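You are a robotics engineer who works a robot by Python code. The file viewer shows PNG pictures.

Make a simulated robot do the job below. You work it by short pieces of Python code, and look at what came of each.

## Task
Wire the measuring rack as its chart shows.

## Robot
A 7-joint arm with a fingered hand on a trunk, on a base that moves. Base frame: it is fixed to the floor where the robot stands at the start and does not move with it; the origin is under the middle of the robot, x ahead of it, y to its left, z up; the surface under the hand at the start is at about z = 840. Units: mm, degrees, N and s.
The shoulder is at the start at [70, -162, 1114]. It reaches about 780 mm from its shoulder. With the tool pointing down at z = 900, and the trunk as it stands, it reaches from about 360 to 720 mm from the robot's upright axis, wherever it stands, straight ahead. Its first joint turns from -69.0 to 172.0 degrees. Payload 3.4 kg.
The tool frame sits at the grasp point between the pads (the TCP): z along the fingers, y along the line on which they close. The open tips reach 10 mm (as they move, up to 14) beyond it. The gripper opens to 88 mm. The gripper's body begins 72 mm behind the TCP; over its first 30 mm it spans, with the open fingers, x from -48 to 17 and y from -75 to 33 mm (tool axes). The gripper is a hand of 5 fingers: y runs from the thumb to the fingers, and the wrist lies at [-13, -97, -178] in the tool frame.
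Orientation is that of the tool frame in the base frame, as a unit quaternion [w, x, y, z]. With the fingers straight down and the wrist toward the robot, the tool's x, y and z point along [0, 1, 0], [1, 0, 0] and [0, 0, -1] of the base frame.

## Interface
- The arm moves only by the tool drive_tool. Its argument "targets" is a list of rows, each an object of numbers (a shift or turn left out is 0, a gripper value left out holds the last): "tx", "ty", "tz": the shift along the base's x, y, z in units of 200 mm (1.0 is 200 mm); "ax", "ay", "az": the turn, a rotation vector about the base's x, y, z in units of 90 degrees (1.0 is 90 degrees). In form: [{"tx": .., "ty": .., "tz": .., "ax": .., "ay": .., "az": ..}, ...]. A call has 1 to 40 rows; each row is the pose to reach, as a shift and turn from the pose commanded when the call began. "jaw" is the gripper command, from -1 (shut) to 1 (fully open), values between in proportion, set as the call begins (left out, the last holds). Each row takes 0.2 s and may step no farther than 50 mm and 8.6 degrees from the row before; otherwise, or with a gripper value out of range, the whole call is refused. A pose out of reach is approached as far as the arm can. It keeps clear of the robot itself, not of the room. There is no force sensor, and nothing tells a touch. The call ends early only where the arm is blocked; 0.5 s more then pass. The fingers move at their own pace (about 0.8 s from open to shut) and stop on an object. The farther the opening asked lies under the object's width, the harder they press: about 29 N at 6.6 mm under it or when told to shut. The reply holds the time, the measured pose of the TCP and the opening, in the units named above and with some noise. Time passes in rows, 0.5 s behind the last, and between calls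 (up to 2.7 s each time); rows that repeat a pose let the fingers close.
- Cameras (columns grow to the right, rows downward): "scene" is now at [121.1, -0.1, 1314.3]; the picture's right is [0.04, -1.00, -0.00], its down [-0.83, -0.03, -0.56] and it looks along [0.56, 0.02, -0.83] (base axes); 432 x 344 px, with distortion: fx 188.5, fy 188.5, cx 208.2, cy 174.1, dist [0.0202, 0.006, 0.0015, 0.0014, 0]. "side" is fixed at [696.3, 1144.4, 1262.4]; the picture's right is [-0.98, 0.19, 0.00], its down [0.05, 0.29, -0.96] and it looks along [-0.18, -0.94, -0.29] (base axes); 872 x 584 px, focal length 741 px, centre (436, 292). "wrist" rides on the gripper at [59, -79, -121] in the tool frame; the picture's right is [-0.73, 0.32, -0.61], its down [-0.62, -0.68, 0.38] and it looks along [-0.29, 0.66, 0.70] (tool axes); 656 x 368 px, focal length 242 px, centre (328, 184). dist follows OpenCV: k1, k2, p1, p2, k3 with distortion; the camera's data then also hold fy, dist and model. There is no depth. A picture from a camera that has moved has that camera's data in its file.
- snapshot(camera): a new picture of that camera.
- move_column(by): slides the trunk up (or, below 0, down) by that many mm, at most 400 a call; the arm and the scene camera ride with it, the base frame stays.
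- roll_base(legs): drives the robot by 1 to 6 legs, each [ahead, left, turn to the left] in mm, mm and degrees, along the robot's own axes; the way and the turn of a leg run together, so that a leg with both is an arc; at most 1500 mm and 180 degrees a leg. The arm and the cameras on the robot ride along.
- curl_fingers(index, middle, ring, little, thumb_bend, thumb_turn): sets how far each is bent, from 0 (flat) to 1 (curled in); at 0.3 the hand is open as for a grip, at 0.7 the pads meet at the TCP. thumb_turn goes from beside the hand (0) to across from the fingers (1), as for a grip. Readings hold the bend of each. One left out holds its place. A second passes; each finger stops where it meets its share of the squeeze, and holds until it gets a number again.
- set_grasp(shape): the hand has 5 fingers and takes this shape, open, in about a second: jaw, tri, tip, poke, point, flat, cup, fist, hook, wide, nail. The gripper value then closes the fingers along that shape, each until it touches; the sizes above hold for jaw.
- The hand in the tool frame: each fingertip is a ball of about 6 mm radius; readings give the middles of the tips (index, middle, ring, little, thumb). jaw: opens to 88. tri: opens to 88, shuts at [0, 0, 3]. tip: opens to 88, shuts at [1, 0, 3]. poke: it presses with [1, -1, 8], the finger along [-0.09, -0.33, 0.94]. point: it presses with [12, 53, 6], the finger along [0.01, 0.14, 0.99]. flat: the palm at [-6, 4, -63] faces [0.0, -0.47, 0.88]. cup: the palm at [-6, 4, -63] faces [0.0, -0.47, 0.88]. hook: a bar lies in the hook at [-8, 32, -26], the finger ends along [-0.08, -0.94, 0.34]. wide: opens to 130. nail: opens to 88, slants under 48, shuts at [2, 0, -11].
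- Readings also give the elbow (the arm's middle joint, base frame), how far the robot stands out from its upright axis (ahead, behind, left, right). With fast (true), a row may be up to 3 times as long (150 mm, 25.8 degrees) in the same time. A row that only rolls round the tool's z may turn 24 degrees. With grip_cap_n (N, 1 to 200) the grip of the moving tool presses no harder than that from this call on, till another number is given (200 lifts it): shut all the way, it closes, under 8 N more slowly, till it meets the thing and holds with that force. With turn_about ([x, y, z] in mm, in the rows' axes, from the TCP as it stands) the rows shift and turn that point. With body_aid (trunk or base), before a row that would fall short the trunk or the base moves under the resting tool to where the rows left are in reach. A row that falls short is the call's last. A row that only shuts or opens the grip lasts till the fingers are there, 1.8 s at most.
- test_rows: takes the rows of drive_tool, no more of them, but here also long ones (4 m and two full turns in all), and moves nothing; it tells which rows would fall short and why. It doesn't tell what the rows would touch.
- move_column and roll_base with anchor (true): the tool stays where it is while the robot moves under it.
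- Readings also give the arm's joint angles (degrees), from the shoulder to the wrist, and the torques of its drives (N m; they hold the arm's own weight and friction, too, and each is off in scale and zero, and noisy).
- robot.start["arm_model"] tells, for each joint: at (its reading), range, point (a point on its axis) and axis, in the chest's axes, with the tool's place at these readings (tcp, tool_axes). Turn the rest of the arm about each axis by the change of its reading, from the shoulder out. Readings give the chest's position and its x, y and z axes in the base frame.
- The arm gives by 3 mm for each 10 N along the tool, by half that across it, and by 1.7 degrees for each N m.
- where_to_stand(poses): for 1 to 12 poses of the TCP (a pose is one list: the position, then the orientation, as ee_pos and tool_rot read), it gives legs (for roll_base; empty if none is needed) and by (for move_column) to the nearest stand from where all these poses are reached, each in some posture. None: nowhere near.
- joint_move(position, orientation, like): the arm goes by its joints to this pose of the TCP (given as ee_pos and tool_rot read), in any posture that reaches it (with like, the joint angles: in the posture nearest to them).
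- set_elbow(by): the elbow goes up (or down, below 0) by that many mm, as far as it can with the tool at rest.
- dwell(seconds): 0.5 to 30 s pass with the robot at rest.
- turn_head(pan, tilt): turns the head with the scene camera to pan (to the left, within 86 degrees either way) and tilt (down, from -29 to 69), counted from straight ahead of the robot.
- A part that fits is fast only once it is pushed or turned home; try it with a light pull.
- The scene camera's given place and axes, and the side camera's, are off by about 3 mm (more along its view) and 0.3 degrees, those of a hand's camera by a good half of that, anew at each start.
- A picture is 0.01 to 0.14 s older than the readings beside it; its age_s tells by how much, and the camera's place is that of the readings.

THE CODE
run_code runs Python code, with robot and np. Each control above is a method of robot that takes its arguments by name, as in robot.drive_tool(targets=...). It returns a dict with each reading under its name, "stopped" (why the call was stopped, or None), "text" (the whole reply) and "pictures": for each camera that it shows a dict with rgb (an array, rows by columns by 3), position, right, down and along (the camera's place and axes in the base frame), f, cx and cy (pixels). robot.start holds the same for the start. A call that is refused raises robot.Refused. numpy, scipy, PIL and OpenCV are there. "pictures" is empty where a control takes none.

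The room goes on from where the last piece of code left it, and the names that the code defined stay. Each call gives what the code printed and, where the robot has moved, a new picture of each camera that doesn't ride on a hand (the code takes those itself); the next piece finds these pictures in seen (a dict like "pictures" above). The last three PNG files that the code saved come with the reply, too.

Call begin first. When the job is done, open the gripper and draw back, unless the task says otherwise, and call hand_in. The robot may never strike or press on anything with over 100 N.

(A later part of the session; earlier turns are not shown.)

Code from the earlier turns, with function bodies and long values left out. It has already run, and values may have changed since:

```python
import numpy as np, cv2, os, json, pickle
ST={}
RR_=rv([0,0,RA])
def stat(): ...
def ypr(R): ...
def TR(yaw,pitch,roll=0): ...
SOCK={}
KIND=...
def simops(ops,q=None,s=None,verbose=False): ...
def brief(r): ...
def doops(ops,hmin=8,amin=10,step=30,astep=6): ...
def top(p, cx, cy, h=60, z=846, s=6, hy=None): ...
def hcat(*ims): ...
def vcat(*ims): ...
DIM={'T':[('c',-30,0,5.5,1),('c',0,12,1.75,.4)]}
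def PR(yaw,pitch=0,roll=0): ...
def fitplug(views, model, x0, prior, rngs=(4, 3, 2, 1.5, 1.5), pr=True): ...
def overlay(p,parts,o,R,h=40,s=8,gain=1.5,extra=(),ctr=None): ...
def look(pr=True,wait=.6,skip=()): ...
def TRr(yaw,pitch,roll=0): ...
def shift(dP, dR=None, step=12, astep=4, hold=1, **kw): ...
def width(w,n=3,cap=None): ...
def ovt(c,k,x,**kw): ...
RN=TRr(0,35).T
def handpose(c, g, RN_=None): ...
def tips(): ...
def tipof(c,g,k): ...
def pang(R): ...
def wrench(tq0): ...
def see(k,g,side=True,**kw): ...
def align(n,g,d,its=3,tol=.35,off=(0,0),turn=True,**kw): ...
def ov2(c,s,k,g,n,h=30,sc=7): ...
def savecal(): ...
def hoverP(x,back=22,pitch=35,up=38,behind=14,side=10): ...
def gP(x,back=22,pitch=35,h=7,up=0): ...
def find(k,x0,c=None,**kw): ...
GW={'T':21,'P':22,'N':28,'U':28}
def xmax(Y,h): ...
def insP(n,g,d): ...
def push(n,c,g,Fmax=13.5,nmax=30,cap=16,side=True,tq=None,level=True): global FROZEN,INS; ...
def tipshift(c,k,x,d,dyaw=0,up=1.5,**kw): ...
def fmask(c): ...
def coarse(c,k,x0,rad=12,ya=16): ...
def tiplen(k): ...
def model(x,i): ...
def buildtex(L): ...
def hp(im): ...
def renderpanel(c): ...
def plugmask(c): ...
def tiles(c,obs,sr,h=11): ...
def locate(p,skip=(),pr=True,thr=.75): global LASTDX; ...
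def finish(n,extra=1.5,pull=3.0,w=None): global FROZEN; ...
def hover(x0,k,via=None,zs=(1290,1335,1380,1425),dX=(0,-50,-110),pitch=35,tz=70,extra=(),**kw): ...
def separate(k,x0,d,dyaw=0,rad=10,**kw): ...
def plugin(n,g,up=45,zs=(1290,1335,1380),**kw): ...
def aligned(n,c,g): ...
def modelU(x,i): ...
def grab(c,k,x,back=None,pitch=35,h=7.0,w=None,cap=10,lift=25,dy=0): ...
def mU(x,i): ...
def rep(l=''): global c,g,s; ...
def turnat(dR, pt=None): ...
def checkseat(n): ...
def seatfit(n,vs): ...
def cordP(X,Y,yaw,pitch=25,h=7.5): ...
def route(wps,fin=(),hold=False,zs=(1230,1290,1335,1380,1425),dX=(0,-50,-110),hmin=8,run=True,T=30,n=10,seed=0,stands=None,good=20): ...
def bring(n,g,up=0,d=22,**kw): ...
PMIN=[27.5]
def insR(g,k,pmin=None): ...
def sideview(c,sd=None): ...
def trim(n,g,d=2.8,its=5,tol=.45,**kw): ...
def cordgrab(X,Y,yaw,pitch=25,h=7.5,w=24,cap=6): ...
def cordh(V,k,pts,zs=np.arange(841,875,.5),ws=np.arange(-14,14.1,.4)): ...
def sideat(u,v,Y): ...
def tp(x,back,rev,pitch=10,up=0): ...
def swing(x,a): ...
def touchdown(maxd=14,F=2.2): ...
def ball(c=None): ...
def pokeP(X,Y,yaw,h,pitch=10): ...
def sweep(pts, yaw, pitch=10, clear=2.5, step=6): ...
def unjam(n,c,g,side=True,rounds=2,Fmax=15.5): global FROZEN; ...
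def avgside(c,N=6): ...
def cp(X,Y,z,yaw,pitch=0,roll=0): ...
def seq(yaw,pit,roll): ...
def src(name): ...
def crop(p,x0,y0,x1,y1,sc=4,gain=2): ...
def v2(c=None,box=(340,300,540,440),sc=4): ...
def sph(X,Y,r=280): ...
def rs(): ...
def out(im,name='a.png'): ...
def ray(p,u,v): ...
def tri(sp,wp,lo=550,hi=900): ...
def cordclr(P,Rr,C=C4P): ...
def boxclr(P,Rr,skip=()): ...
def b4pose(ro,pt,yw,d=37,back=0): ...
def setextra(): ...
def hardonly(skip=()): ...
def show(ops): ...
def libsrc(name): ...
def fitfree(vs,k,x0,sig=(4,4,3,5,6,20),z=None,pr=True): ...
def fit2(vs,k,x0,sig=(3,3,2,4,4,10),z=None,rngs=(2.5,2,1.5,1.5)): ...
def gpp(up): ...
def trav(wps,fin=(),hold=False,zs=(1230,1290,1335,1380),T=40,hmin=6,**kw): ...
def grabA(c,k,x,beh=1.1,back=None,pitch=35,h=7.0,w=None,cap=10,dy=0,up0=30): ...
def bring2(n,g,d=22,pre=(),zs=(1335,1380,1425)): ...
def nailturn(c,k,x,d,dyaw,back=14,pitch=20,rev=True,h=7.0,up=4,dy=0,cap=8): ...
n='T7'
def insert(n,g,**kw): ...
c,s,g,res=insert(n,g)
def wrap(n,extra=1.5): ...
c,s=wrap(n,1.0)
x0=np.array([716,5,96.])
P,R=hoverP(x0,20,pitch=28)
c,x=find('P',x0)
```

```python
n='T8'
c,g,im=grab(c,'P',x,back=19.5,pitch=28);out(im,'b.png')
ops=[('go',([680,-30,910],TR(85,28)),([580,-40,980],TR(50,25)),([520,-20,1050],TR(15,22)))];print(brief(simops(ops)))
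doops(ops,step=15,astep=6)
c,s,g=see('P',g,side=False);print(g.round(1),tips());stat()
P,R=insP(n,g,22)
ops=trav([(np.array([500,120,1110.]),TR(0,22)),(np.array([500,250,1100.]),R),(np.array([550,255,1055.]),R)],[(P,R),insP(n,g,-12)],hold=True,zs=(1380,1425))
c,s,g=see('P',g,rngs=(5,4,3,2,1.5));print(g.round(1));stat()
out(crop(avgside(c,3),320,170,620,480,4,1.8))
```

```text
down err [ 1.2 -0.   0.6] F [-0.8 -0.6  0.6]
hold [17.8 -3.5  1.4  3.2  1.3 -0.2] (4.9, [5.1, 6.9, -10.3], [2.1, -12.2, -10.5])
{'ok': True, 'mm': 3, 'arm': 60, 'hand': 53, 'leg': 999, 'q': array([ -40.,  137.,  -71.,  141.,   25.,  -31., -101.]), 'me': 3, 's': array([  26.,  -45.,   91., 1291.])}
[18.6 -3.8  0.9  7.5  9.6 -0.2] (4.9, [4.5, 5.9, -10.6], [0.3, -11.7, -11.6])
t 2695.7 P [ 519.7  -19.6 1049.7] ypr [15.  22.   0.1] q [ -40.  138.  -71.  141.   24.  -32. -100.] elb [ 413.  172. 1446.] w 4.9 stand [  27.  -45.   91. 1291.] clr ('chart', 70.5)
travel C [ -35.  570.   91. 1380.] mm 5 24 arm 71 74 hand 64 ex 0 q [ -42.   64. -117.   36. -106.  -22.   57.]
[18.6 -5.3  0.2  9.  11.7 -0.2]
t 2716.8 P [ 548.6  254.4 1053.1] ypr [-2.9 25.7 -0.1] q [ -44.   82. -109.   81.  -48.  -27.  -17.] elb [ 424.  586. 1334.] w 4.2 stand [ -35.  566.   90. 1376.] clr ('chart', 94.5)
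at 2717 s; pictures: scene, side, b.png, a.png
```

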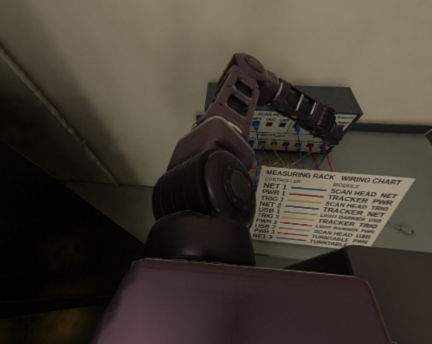

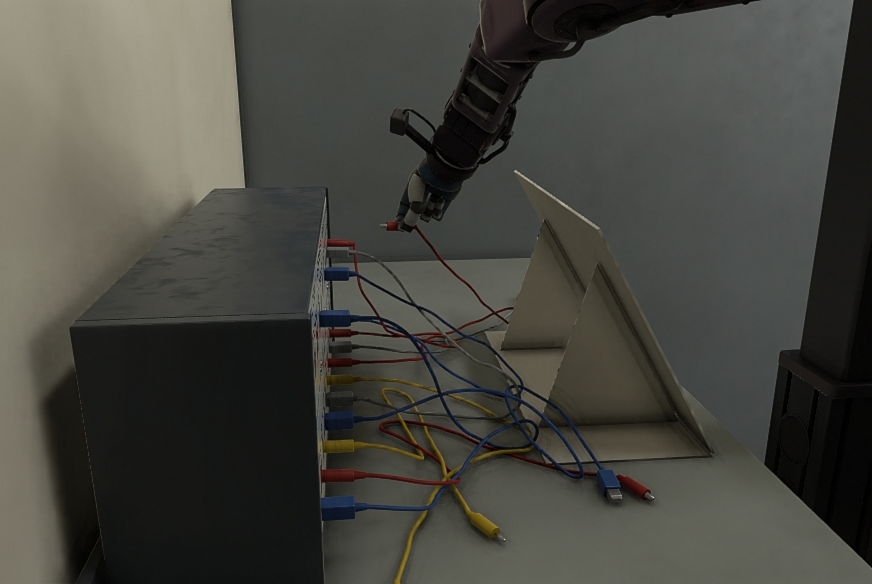

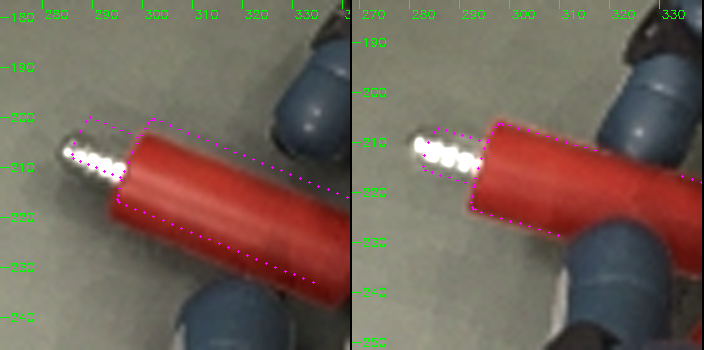

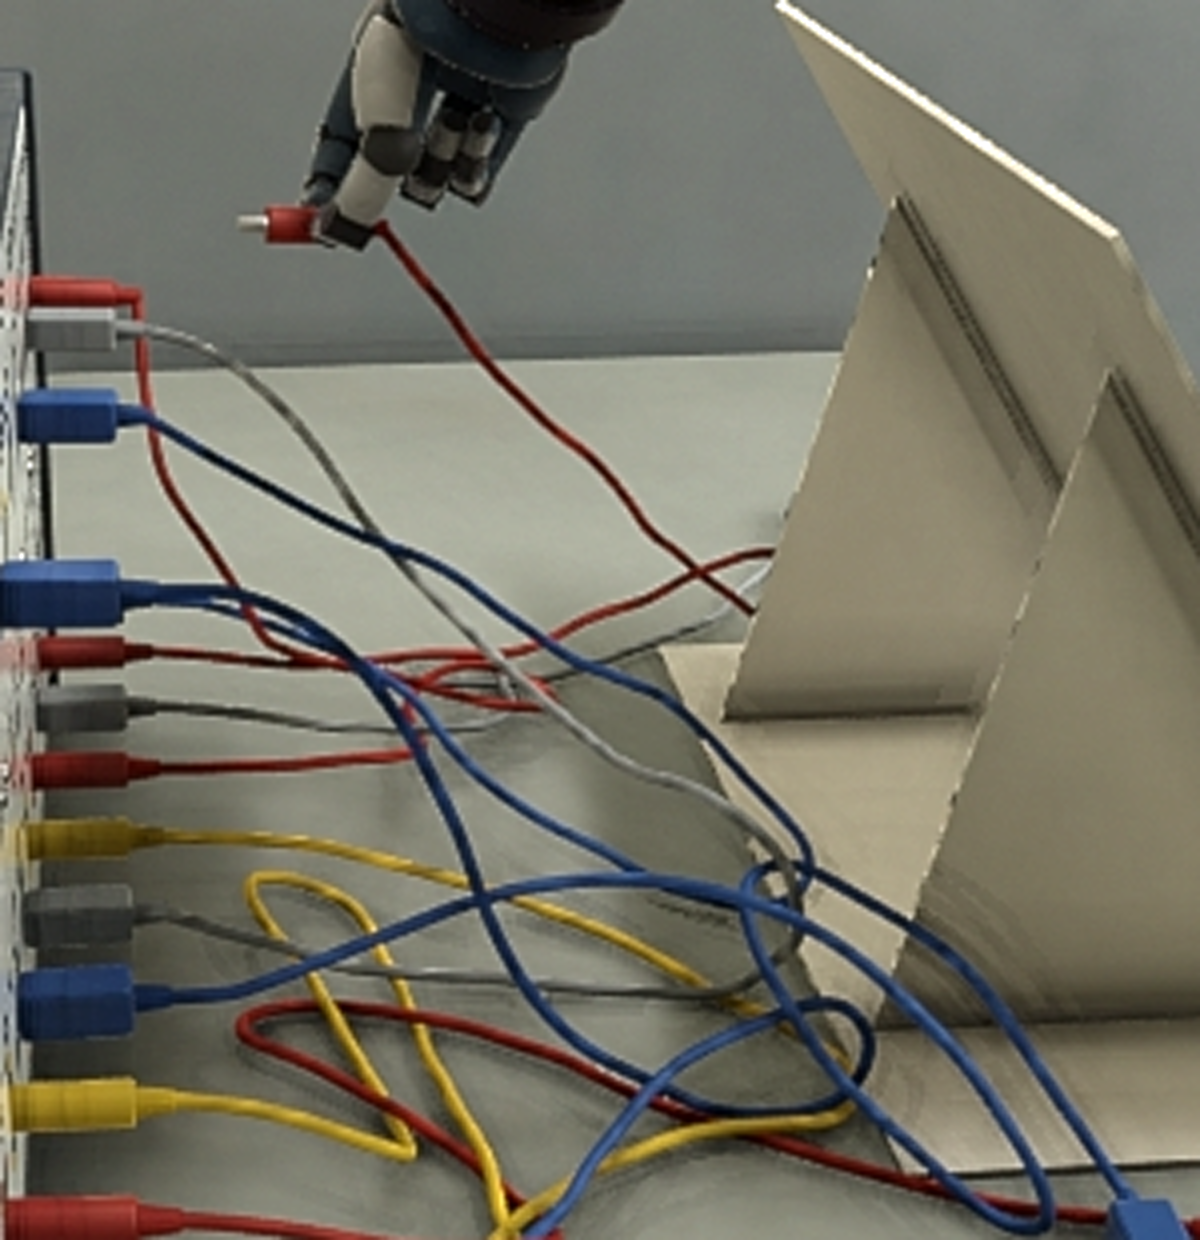

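```python
def insR(g,k,pmin=None):
    pmin=pmin or PMIN[0];Rp=RN@PR(g[3],g[4],g[5] if k in 'NU' else 0);R=Rp.T
    a=ypr(RR_@R);yaw=np.clip(a[0],-10,12);pit=max(a[1],pmin)
    return TRr(yaw,pit,a[2] if k in'NU' else 0)
for Y in (470,430,390):
    ops=[('anchor',-35,Y),('anchor',25,Y)];print(Y,brief(simops(ops+[('go',insP(n,g,22),insP(n,g,-12))])))
doops([('anchor',-35,470),('anchor',25,470)])
c,s,g,res=insert(n,g);stat()
```

```text
470 {'ok': True, 'mm': 26, 'arm': 64, 'hand': 10, 'leg': 66, 'q': array([-39.,  90., -92.,  81.,   5.,  -3., -73.]), 'me': 27, 's': array([  25.,  470.,   90., 1376.])}
430 {'ok': True, 'mm': 1, 'arm': 64, 'hand': 10, 'leg': 74, 'q': array([ -65.,   95.,  -63.,   86.,   50.,   -5., -116.]), 'me': 1, 's': array([  25.,  430.,   90., 1376.])}
390 {'ok': True, 'mm': 1, 'arm': 64, 'hand': 10, 'leg': 75, 'q': array([ -65.,  100.,  -59.,   89.,   73.,   -8., -137.]), 'me': 1, 's': array([  25.,  390.,   90., 1376.])}
T8 tip [-11.7   0.8  -1.2] ang [-0.3 -0.4  2. ] g [17.4 -5.1  1.2  8.7 12.3 -0.2] loc 27 cam gap 17.9
T8 tip [-2.6 -0.3  0.2] ang [-0.  -0.   1.6] g [17.6 -5.5  0.7  8.5 11.6 -0.2] loc 0 cam gap 11.8
  e [[-0.3, 0.5, -0.2], [-0.3, 0.4, -0.2]] 0
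aligned False
t 2730.6 P [ 618.   251.9 1009.7] ypr [-8.3 23.3  0.1] q [-40.  92. -91.  86.  -5.  -7. -63.] elb [ 495.  530. 1363.] w 3.1 stand [  25.  469.   90. 1376.] clr ('rack', 78.6)
at 2731 s; pictures: scene, side, a.png
```

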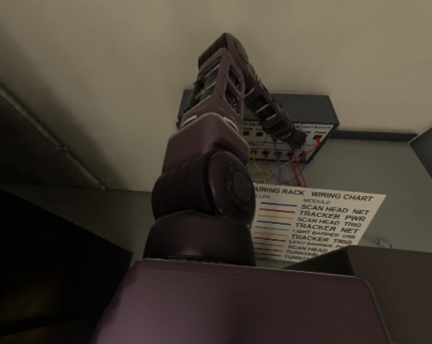

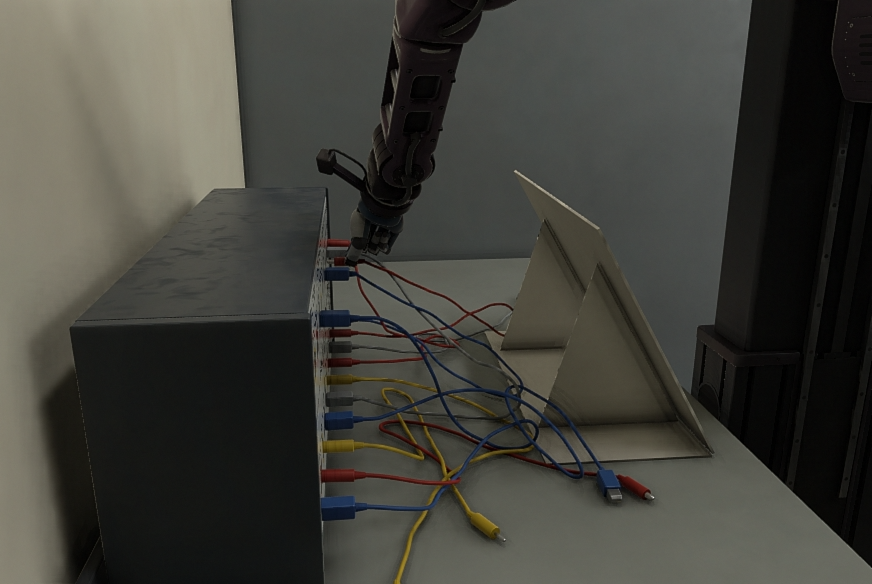

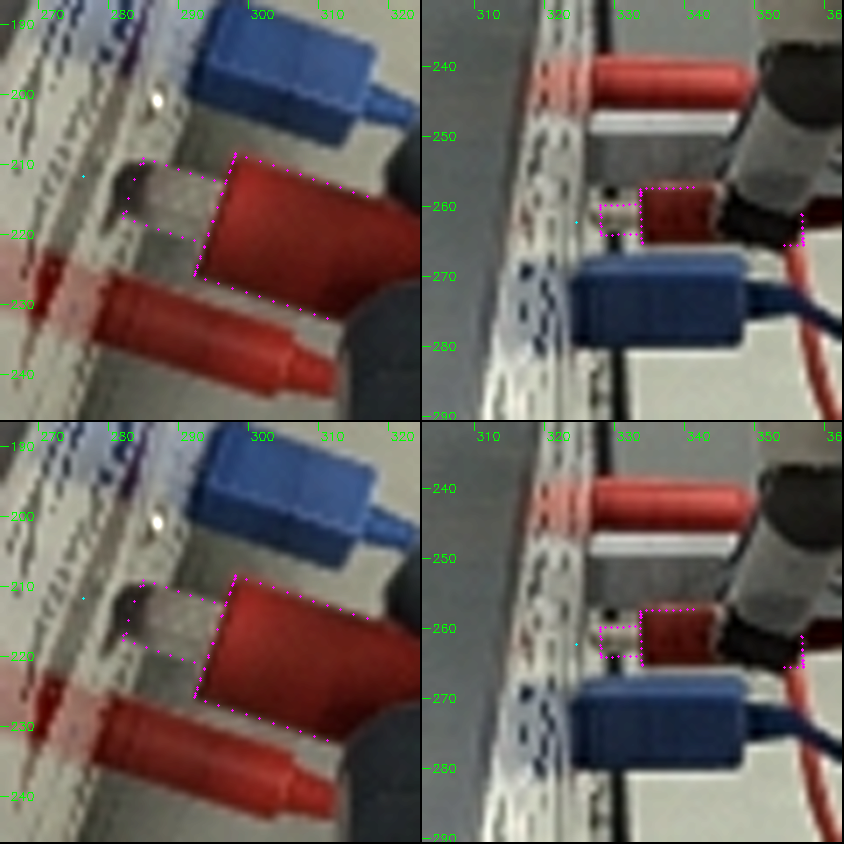

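```python
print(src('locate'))
def refoff(c,ms,pr=True):
    vs=[c]*len(ms);model=lambda x,i:(DIM[KIND[ms[i]]][:1],SOCK[ms[i]]+[-.5,0,0]+x[:3],PR(0,2 if ms[i][0]=='T' else 0),dict(c))
    return fitplug(vs,model,np.zeros(3),lambda x:x/np.array([3,3,.5]),pr=pr,rngs=(4,3,2,1.5))
c=look(pr=False);ims=[]
for m in ['T7','T9','B8','B9','B10']:
    x=refoff(c,[m]);print(m,x.round(1));ims.append(overlay(c,DIM[KIND[m]][:1],SOCK[m]+[-.5,0,0]+x,PR(0,2),h=32,s=5,gain=2,ctr=SOCK[m]-[15,0,0]))
out(hcat(*ims));out(crop(c,100,60,480,368,3,1.8),'b.png')
```

```text
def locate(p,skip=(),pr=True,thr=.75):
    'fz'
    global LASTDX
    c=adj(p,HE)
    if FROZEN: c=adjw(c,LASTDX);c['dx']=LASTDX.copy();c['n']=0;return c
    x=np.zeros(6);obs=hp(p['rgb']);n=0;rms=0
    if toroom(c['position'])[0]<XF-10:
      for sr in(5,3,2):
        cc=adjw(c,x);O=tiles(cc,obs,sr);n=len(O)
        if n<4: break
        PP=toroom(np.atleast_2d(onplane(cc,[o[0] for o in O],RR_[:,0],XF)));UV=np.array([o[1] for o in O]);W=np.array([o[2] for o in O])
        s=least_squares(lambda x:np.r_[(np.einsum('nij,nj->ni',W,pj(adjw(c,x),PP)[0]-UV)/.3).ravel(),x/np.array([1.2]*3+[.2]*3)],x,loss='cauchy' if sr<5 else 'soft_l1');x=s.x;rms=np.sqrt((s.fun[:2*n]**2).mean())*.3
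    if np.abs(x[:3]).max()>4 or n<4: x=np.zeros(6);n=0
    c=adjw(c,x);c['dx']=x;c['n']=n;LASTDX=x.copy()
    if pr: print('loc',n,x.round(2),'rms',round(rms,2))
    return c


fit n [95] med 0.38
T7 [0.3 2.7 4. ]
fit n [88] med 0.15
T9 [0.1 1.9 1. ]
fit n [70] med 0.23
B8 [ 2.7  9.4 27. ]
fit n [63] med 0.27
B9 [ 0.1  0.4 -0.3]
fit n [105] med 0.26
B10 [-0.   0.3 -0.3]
at 2731 s; pictures: scene, side, a.png, b.png
```

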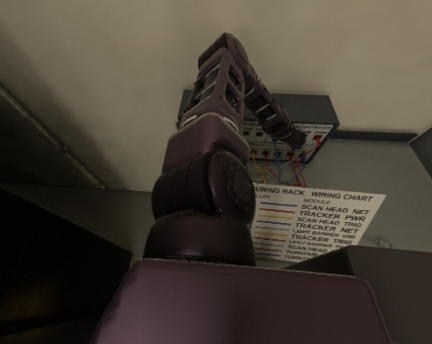

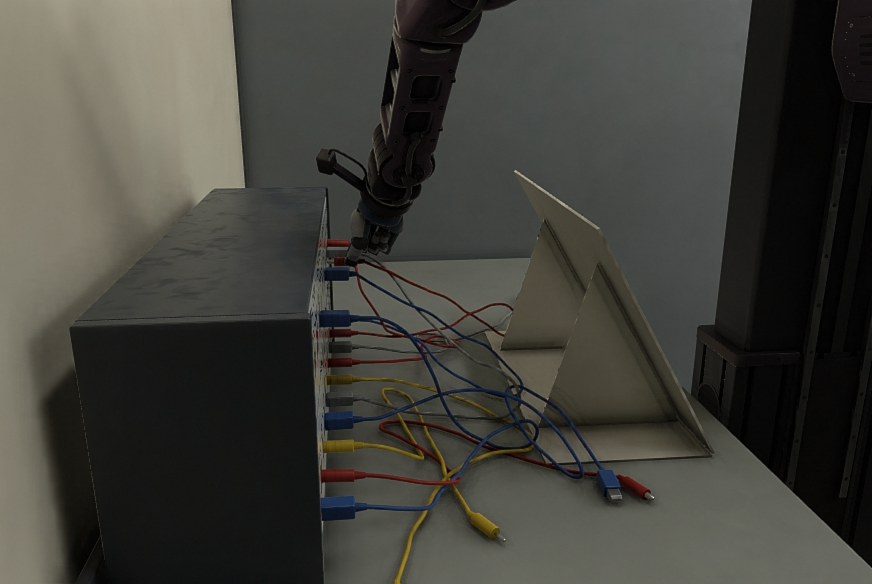

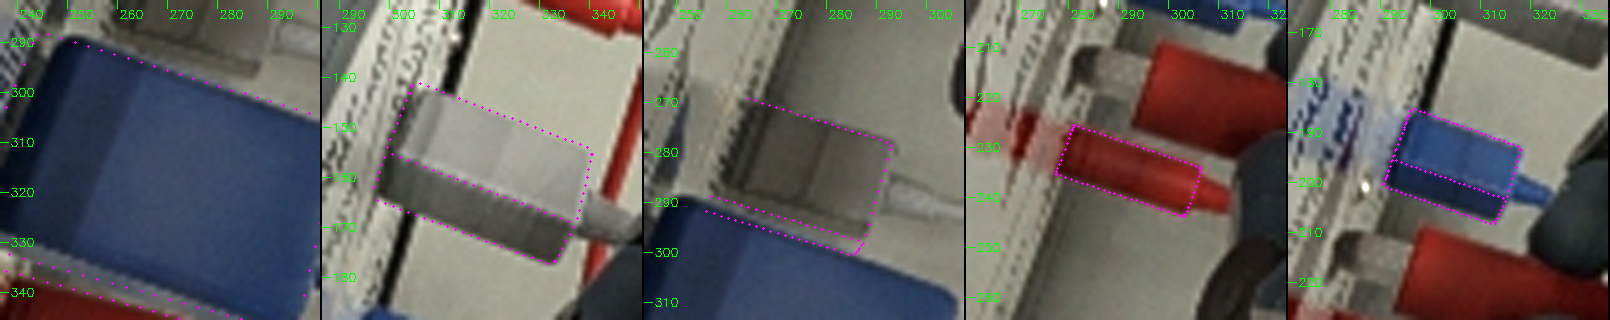

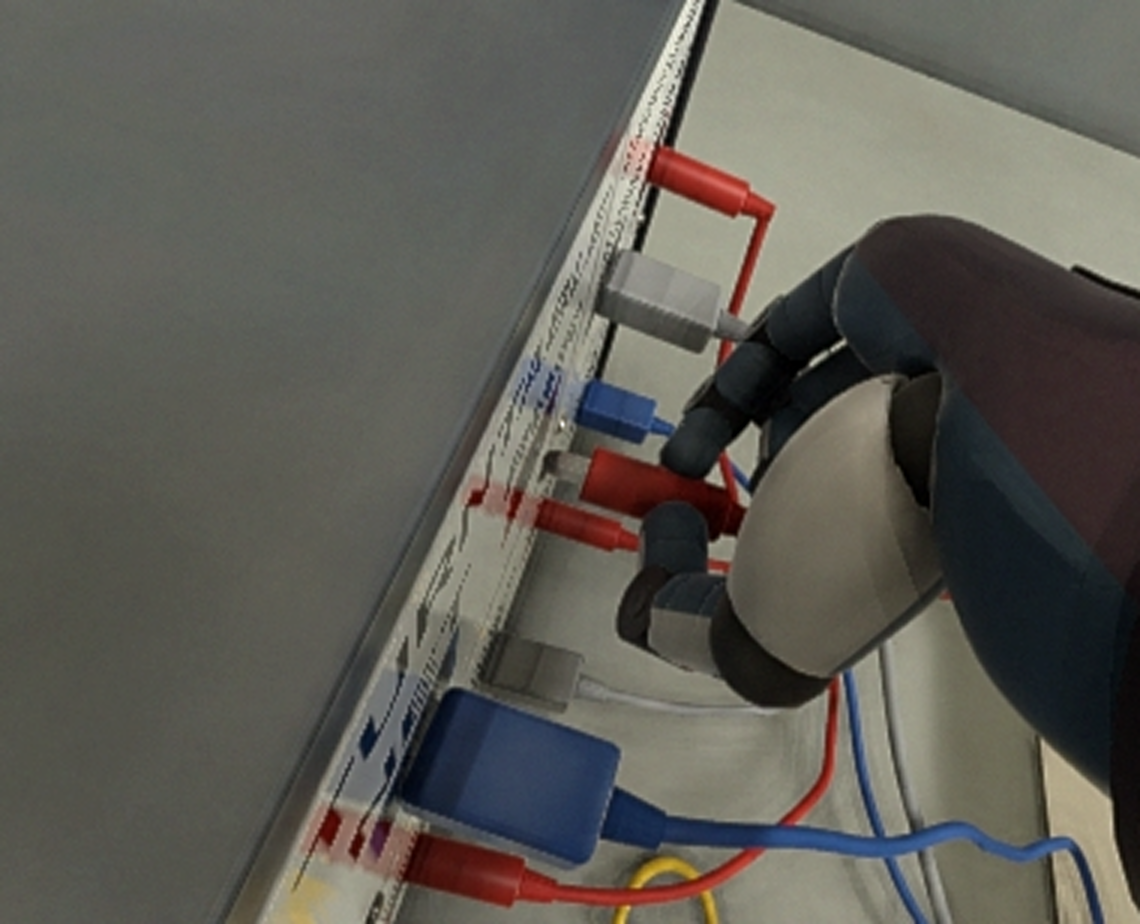

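```python
LASTDX=np.array([0,-.6,0,0,0,0.]);FROZEN=True
c=look(pr=False);print([refoff(c,[m],False).round(1) for m in ['T9','B9','B10']])
c,s,g=trim(n,g,d=2.6);t=tipof(c,g,'P')-SOCK[n];print(t.round(1),[refoff(c,[m],False).round(1) for m in ['T9','B9','B10']])
i0=ov2(c,s,'P',g,n);res=None
if np.abs(t[1:]).max()<.8: c,s,g,res=push(n,c,g)
if res=='force': c,s,g,res=unjam(n,c,g)
FROZEN=False
out(vcat(i0,ov2(c,s,'P',g,n)));print(tips())
```

```text
[array([0.1, 0.9, 0.6]), array([ 0. , -0.2, -0.3]), array([-0.1, -0.3, -0.2])]
  e [[-0.0, 1.1, 0.0], [-0.1, 1.1, -0.0]] 0
  e [[-0.9, 0.8, 0.2], [-0.9, 1.0, 0.2]] 0
  e [[0.7, -2.9, -2.1], [0.6, -1.9, -0.9]] 0
  e [[-1.6, 2.2, 0.9], [-1.7, 2.2, 0.8]] 0
  e [[0.8, 2.0, 0.8], [0.9, 2.2, 1.0]] 0
[-3.5 -2.2 -1. ] [array([0.3, 1.6, 2.7]), array([ 0.2, -0.7, -0. ]), array([-0.4, -4.1, -4.2])]
(3.5, [3.3, 5.8, -10.3], [-0.4, -11.6, -12.1])
at 2739 s; pictures: scene, side, a.png
```

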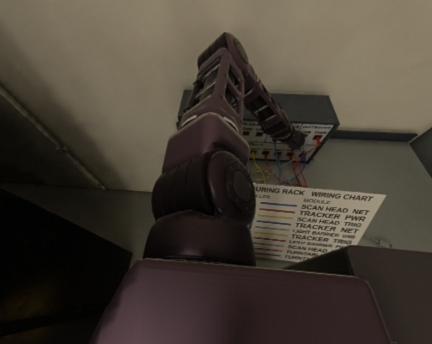

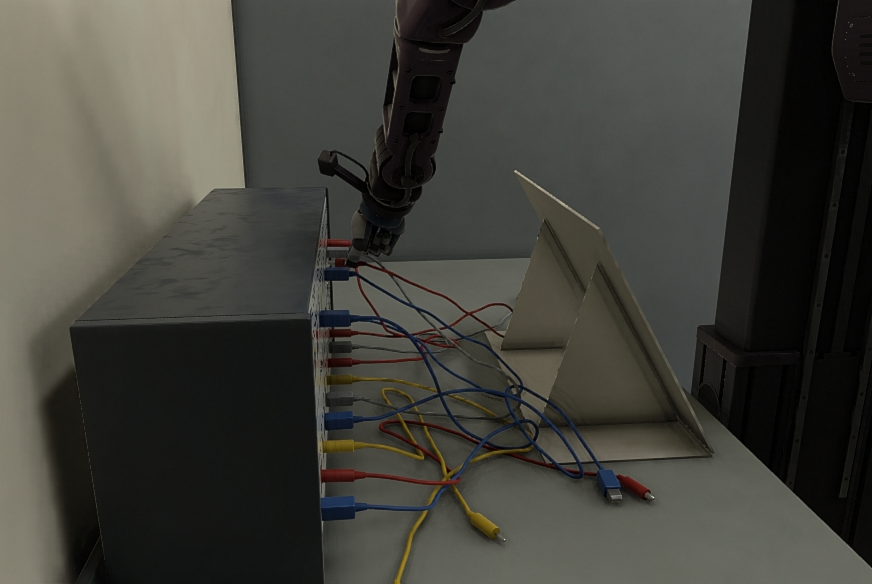

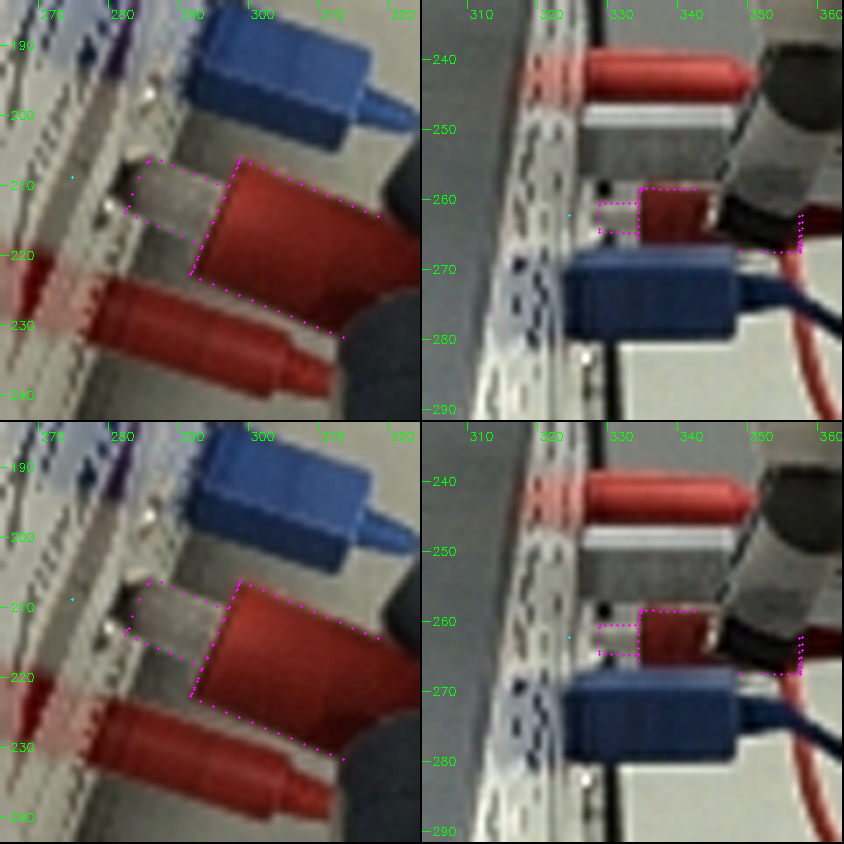

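```python
t0=np.array(ST['joint torques']);shift([-6,0,0]);print(wrench(t0).round(1));shift([-14,0,0]);c,s,g=see('P',g);print(g.round(1),c['n'],pang(handpose(c,g)[1]).round(1));stat()
for z in (1290,1335,1376,1425):
    for X,Y in((25,470),(25,400),(25,330),(25,260),(-35,470),(-35,330)):
        ops=[('acol',z),('anchor',X,Y)];r=simops(ops+[('go',insP(n,g,12),insP(n,g,-12))])
        if r['ok']: print(z,X,Y,r['mm'],r['arm'],r['q'])
```

```text
[-0.7  1.3  1.4]
[18.  -3.2  1.7  3.6 14.3 -0.2] 72 [-4.8  2.5  0.6]
t 2741.2 P [ 594.6  253.8 1008. ] ypr [-8.3 23.2  0.2] q [-41.  92. -90.  92.  -1. -12. -67.] elb [ 491.  534. 1361.] w 3.5 stand [  25.  469.   90. 1376.] clr ('rack', 95.9)
1290 25 470 22 69 [ -10.  104. -125.   92.  -62.   -7.  -19.]
1290 25 400 19 69 [-35. 111. -96.  99. -29.  -3. -47.]
1290 25 330 8 69 [-52. 119. -77. 103. -18.   1. -50.]
1290 25 260 2 69 [-60. 128. -67. 104. -13.   8. -48.]
1290 -35 470 1 69 [  37.  113. -146.   74.  -64.   19.  -36.]
1290 -35 330 15 69 [-41. 113. -82.  86. -27.  15. -47.]
1335 25 470 26 69 [ -22.   96. -113.   87.  -50.   -8.  -25.]
1335 25 400 11 69 [-49. 105. -81.  95.  -2.  -4. -70.]
1335 25 260 1 69 [ -53.  118.  -61.  100.  106.  -16. -170.]
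1376 25 470 25 69 [-38.  90. -94.  82. -30.  -6. -44.]
1376 25 400 6 69 [ -60.   99.  -66.   89.   42.   -6. -113.]
1376 25 330 1 69 [ -65.  107.  -55.   94.   81.  -10. -147.]
1376 25 260 1 69 [ -63.  113.  -49.   94.  101.  -19. -164.]
1425 25 470 24 69 [ -33.   83.  -94.   73.   30.   -4. -105.]
1425 25 400 24 69 [ -29.   90.  -87.   81.   69.  -15. -146.]
1425 25 330 16 69 [ -23.   94.  -79.   85.   77.  -27. -156.]
1425 25 260 10 69 [ -17.   95.  -71.   86.   81.  -41. -162.]
1425 -35 470 1 69 [  -4.   72. -146.   50.   52.   17. -106.]
at 2741 s; pictures: scene, side
```

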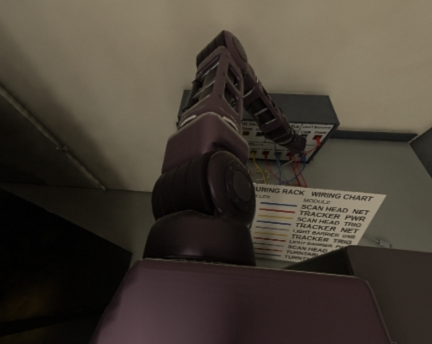

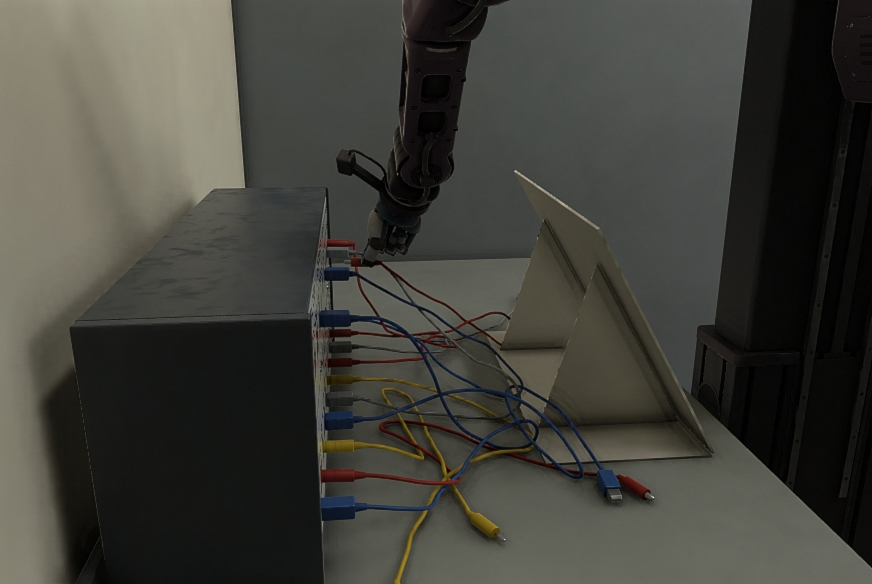

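```python
best_=None
for z,X,Y in((1425,25,360),(1425,25,330),(1425,25,300),(1445,25,340)):
    ops=[('acol',z),('anchor',X,Y)];r=simops(ops+[('go',insP(n,g,12),insP(n,g,-12))]);print(z,X,Y,brief(r))
doops([('acol',1425),('anchor',25,330)]);stat()
c,s,g=see('P',g);c,s,g=align(n,g,14,its=2);dx14=LASTDX.copy();print(dx14.round(2),tips());stat()
```

```text
1425 25 360 {'ok': True, 'mm': 19, 'arm': 69, 'hand': 12, 'leg': 67, 'q': array([ -26.,   93.,  -82.,   84.,   75.,  -22., -153.]), 'me': 19, 's': array([  25.,  360.,   90., 1425.])}
1425 25 330 {'ok': True, 'mm': 16, 'arm': 69, 'hand': 12, 'leg': 67, 'q': array([ -23.,   94.,  -79.,   85.,   77.,  -27., -156.]), 'me': 16, 's': array([  25.,  330.,   90., 1425.])}
1425 25 300 {'ok': True, 'mm': 13, 'arm': 69, 'hand': 12, 'leg': 67, 'q': array([ -21.,   95.,  -76.,   86.,   79.,  -33., -159.]), 'me': 13, 's': array([  25.,  300.,   90., 1425.])}
1445 25 340 {'ok': True, 'mm': 15, 'arm': 69, 'hand': 12, 'leg': 67, 'q': array([ -19.,   90.,  -84.,   81.,   77.,  -27., -157.]), 'me': 15, 's': array([  25.,  340.,   90., 1445.])}
t 2746.2 P [ 596.4  254.1 1008.1] ypr [-8.2 23.3  0.1] q [ -23.   96.  -78.   95.   68.  -32. -139.] elb [ 494.  414. 1423.] w 3.1 stand [  25.  331.   91. 1424.] clr ('rack', 95.8)
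T8 tip [-14.6  -0.1   0.6] ang [ 0.2 -0.1  1.6] g [16.9 -5.1  2.   8.1 12.2 -0.2] loc 41 cam gap 22.9
[-0.1   0.1  -0.6  -0.02  0.04  0.01] (3.1, [3.3, 5.8, -10.3], [-1.4, -12.7, -11.9])
t 2749.7 P [ 605.4  251.7 1009.8] ypr [-7.6 22.6  0. ] q [ -24.   96.  -78.   93.   71.  -30. -143.] elb [ 494.  412. 1426.] w 3.1 stand [  25.  330.   91. 1424.] clr ('rack', 88.9)
at 2750 s; pictures: scene, side
```

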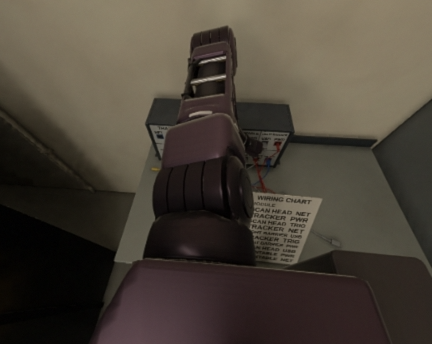

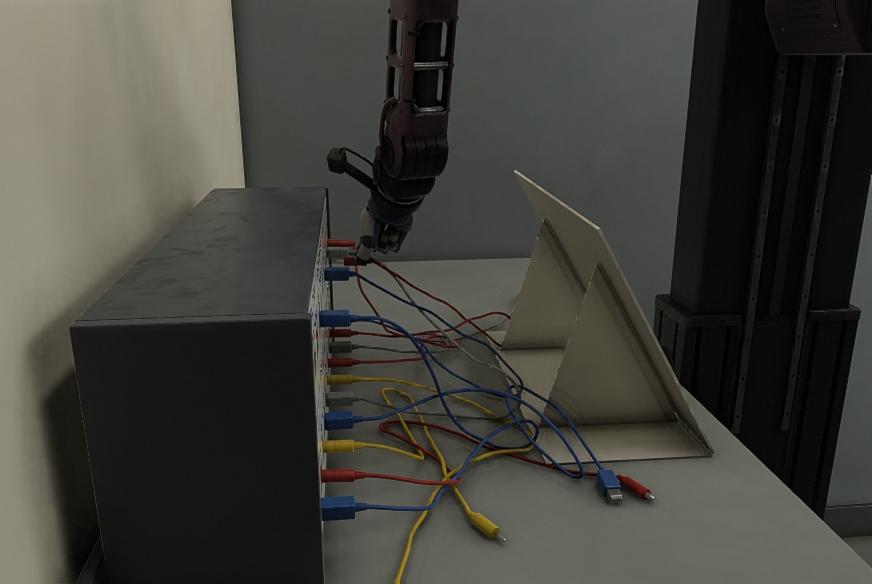

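```python
LASTDX=dx14.copy();FROZEN=True
try:
    shift([10.5,0,-.3],step=4)
    c,s,g=trim(n,g,d=3.2);t=tipof(c,g,'P')-SOCK[n];print(t.round(1),g.round(1),[refoff(c,[m],False).round(1) for m in ['T9','B9','B10']])
    i0=ov2(c,s,'P',g,n);res=None
    if np.abs(t[1:]).max()<.8: c,s,g,res=push(n,c,g)
    if res=='force': c,s,g,res=unjam(n,c,g)
finally: FROZEN=False
out(vcat(i0,ov2(c,s,'P',g,n)));print(tips())
```

```text
e [[0.4, 1.2, 0.1], [0.5, 1.1, 0.0]] 0
  e [[0.5, 1.1, 0.0], [0.5, 1.0, 0.1]] 0
  e [[0.6, 1.0, 0.2], [0.5, 0.9, 0.1]] 0
  e [[-0.7, 1.9, -0.5], [-0.7, 1.9, -0.5]] 0
  e [[0.6, -1.0, -1.0], [0.6, -0.8, -1.0]] 0
[-3.8  0.8  1. ] [18.2 -3.5  1.6  3.  14.4 -0.2] [array([-0.5,  1.2,  0.4]), array([-0.6,  0.2, -0.1]), array([-0.9,  0. , -0.2])]
(3.3, [3.3, 5.8, -10.3], [0.3, -11.6, -11.5])
at 2758 s; pictures: scene, side, a.png
```

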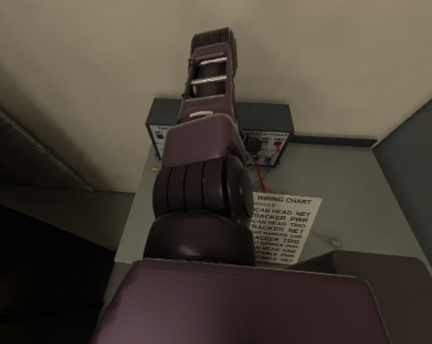

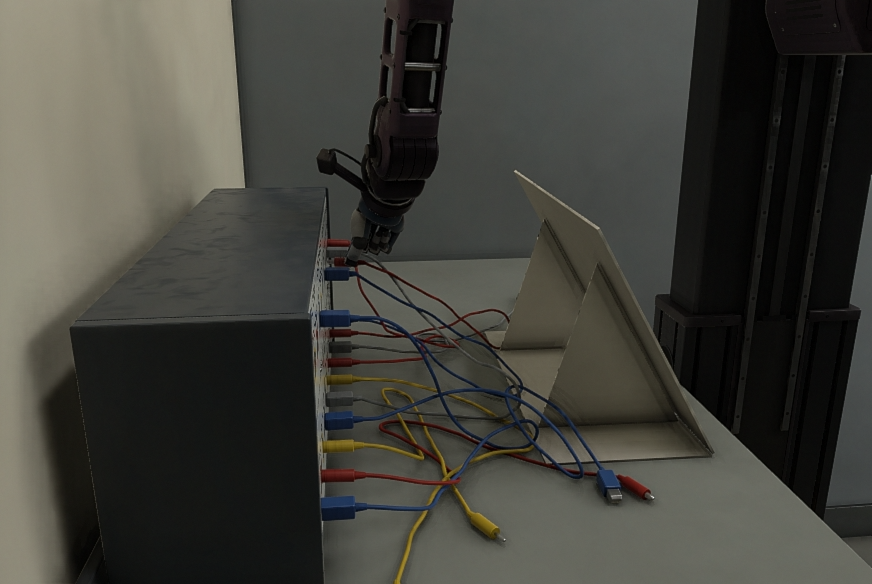

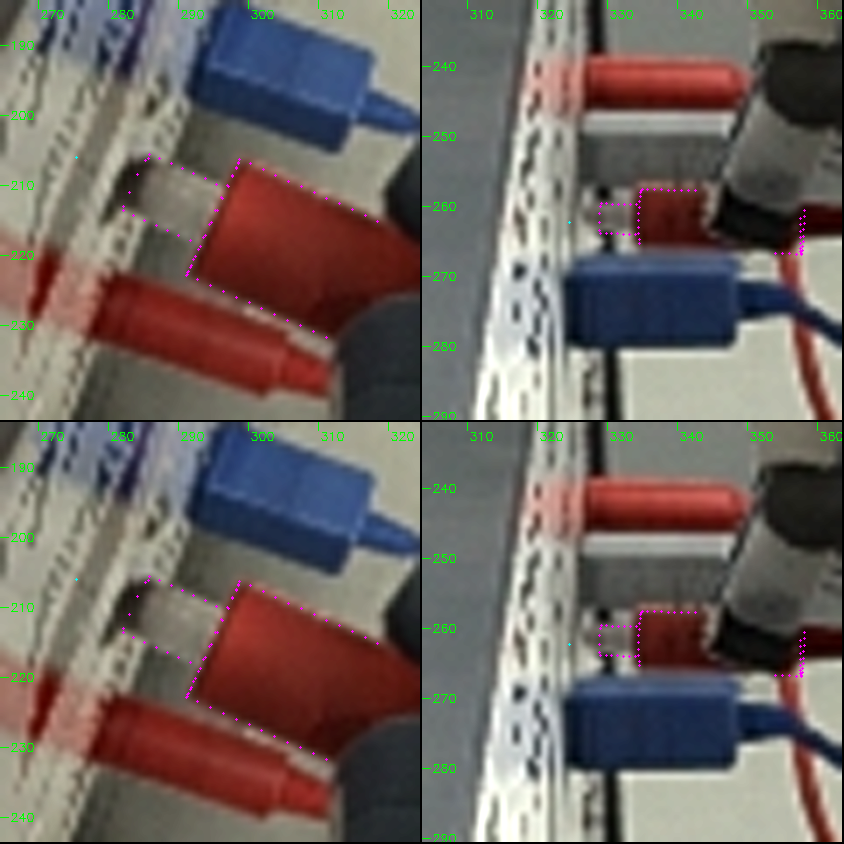

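```python
FROZEN=True;res=None
try:
    for it in range(8):
        c,s,g=see('P',g);e=SOCK[n]-[2.4,0,0]-tipof(c,g,'P');print(e.round(1),g.round(1),tips()[1:])
        if np.abs(e[1:]).max()<.6 and abs(e[0])<1.3: break
        shift(e*.6,step=3)
    i0=ov2(c,s,'P',g,n)
    if np.abs(e[1:]).max()<.8: c,s,g,res=push(n,c,g,cap=13)
    if res=='force': c,s,g,res=unjam(n,c,g)
finally: FROZEN=False
out(vcat(i0,ov2(c,s,'P',g,n)));print(tips())
```

```text
[ 1.4 -0.8 -1. ] [18.3 -3.5  1.5  2.9 14.4 -0.2] ([3.3, 5.8, -10.3], [0.3, -11.6, -11.5])
[0.1 0.1 0.6] [18.  -3.8  1.7  3.9 13.8 -0.2] ([3.3, 5.8, -10.3], [0.3, -11.6, -11.5])
-2.5(0,0,0) -0.1(0,-1,-1) -0.9(0,-0,0) 1.1(3,-0,-0) 1.5(2,-1,-0) 1.0(4,-1,-1) 2.3(5,-0,-1) 6.7(1,-2,-3) 6.8(0,-0,-0) 7.9(1,-1,-1) 9.5(1,-1,-1) 9.9(1,-1,-2) 13.8(1,0,-0) 16.9(1,-1,-2) 18.3(1,-0,-1) 19.3(1,-0,-1) 20.0(1,-0,-0) 21.4(1,-0,-1) 24.4(1,-0,-0)
push: fingers F [ 0.8 -0.3 -0.4] ang [-3.  15.1  0.9] g [21.5 -5.2 -0.9  5.1 27.4 -0.2] gap -13.2 fingers -7.1
(0.0, [4.1, 1.2, -10.6], [-0.3, -7.1, -12.0])
at 2780 s; pictures: scene, side, a.png
```

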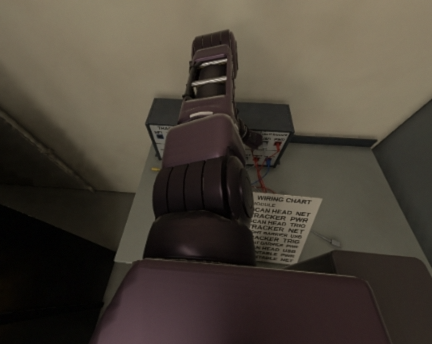

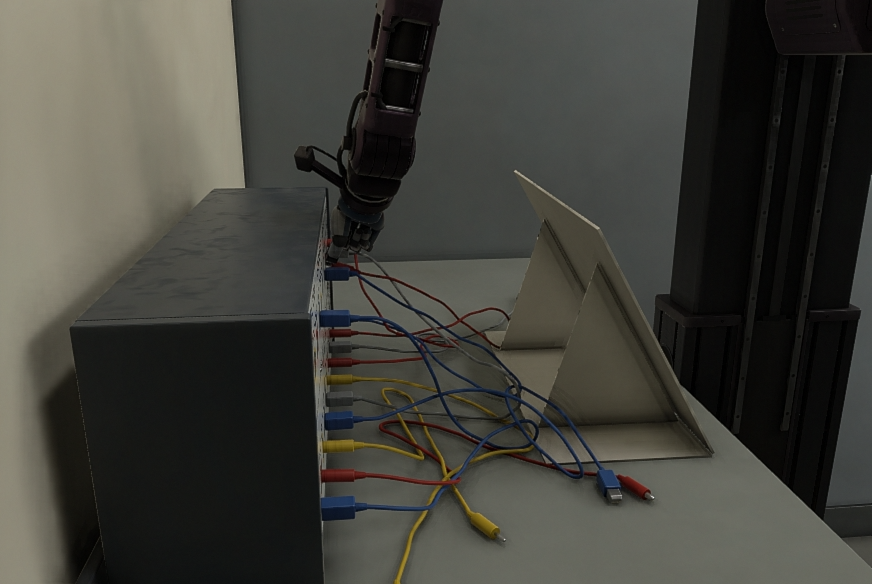

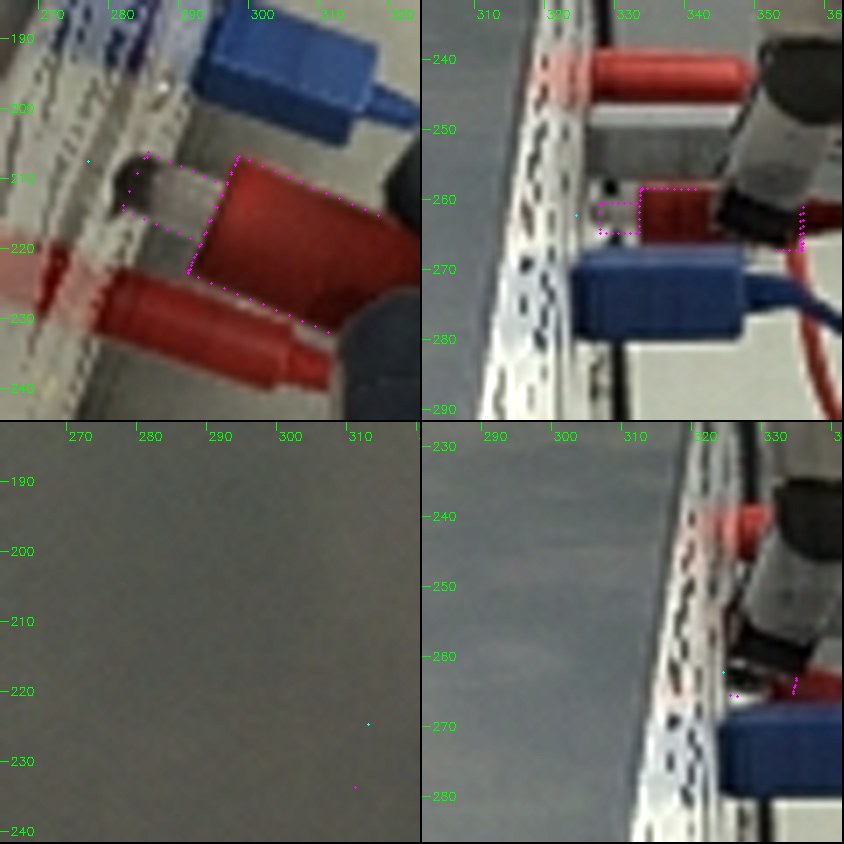

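```python
shift([0,0,10],step=3);shift([-35,0,14],step=6);LASTDX[:]=0
c=look();s=avgside(c,6);stat()
out(hcat(crop(c,230,150,400,320,5,2),crop(s,315,235,385,295,14,2)))
```

```text
loc 11 [0.06 0.53 1.18 0.01 0.07 0.15] rms 0.05
t 2783.1 P [ 607.5  252.5 1035.1] ypr [-7.7 22.7  0.1] q [ -24.  100.  -80.   97.   71.  -28. -142.] elb [ 488.  422. 1447.] w 0.0 stand [  25.  330.   91. 1425.] clr ('rack', 104.9)
at 2783 s; pictures: scene, side, a.png
```

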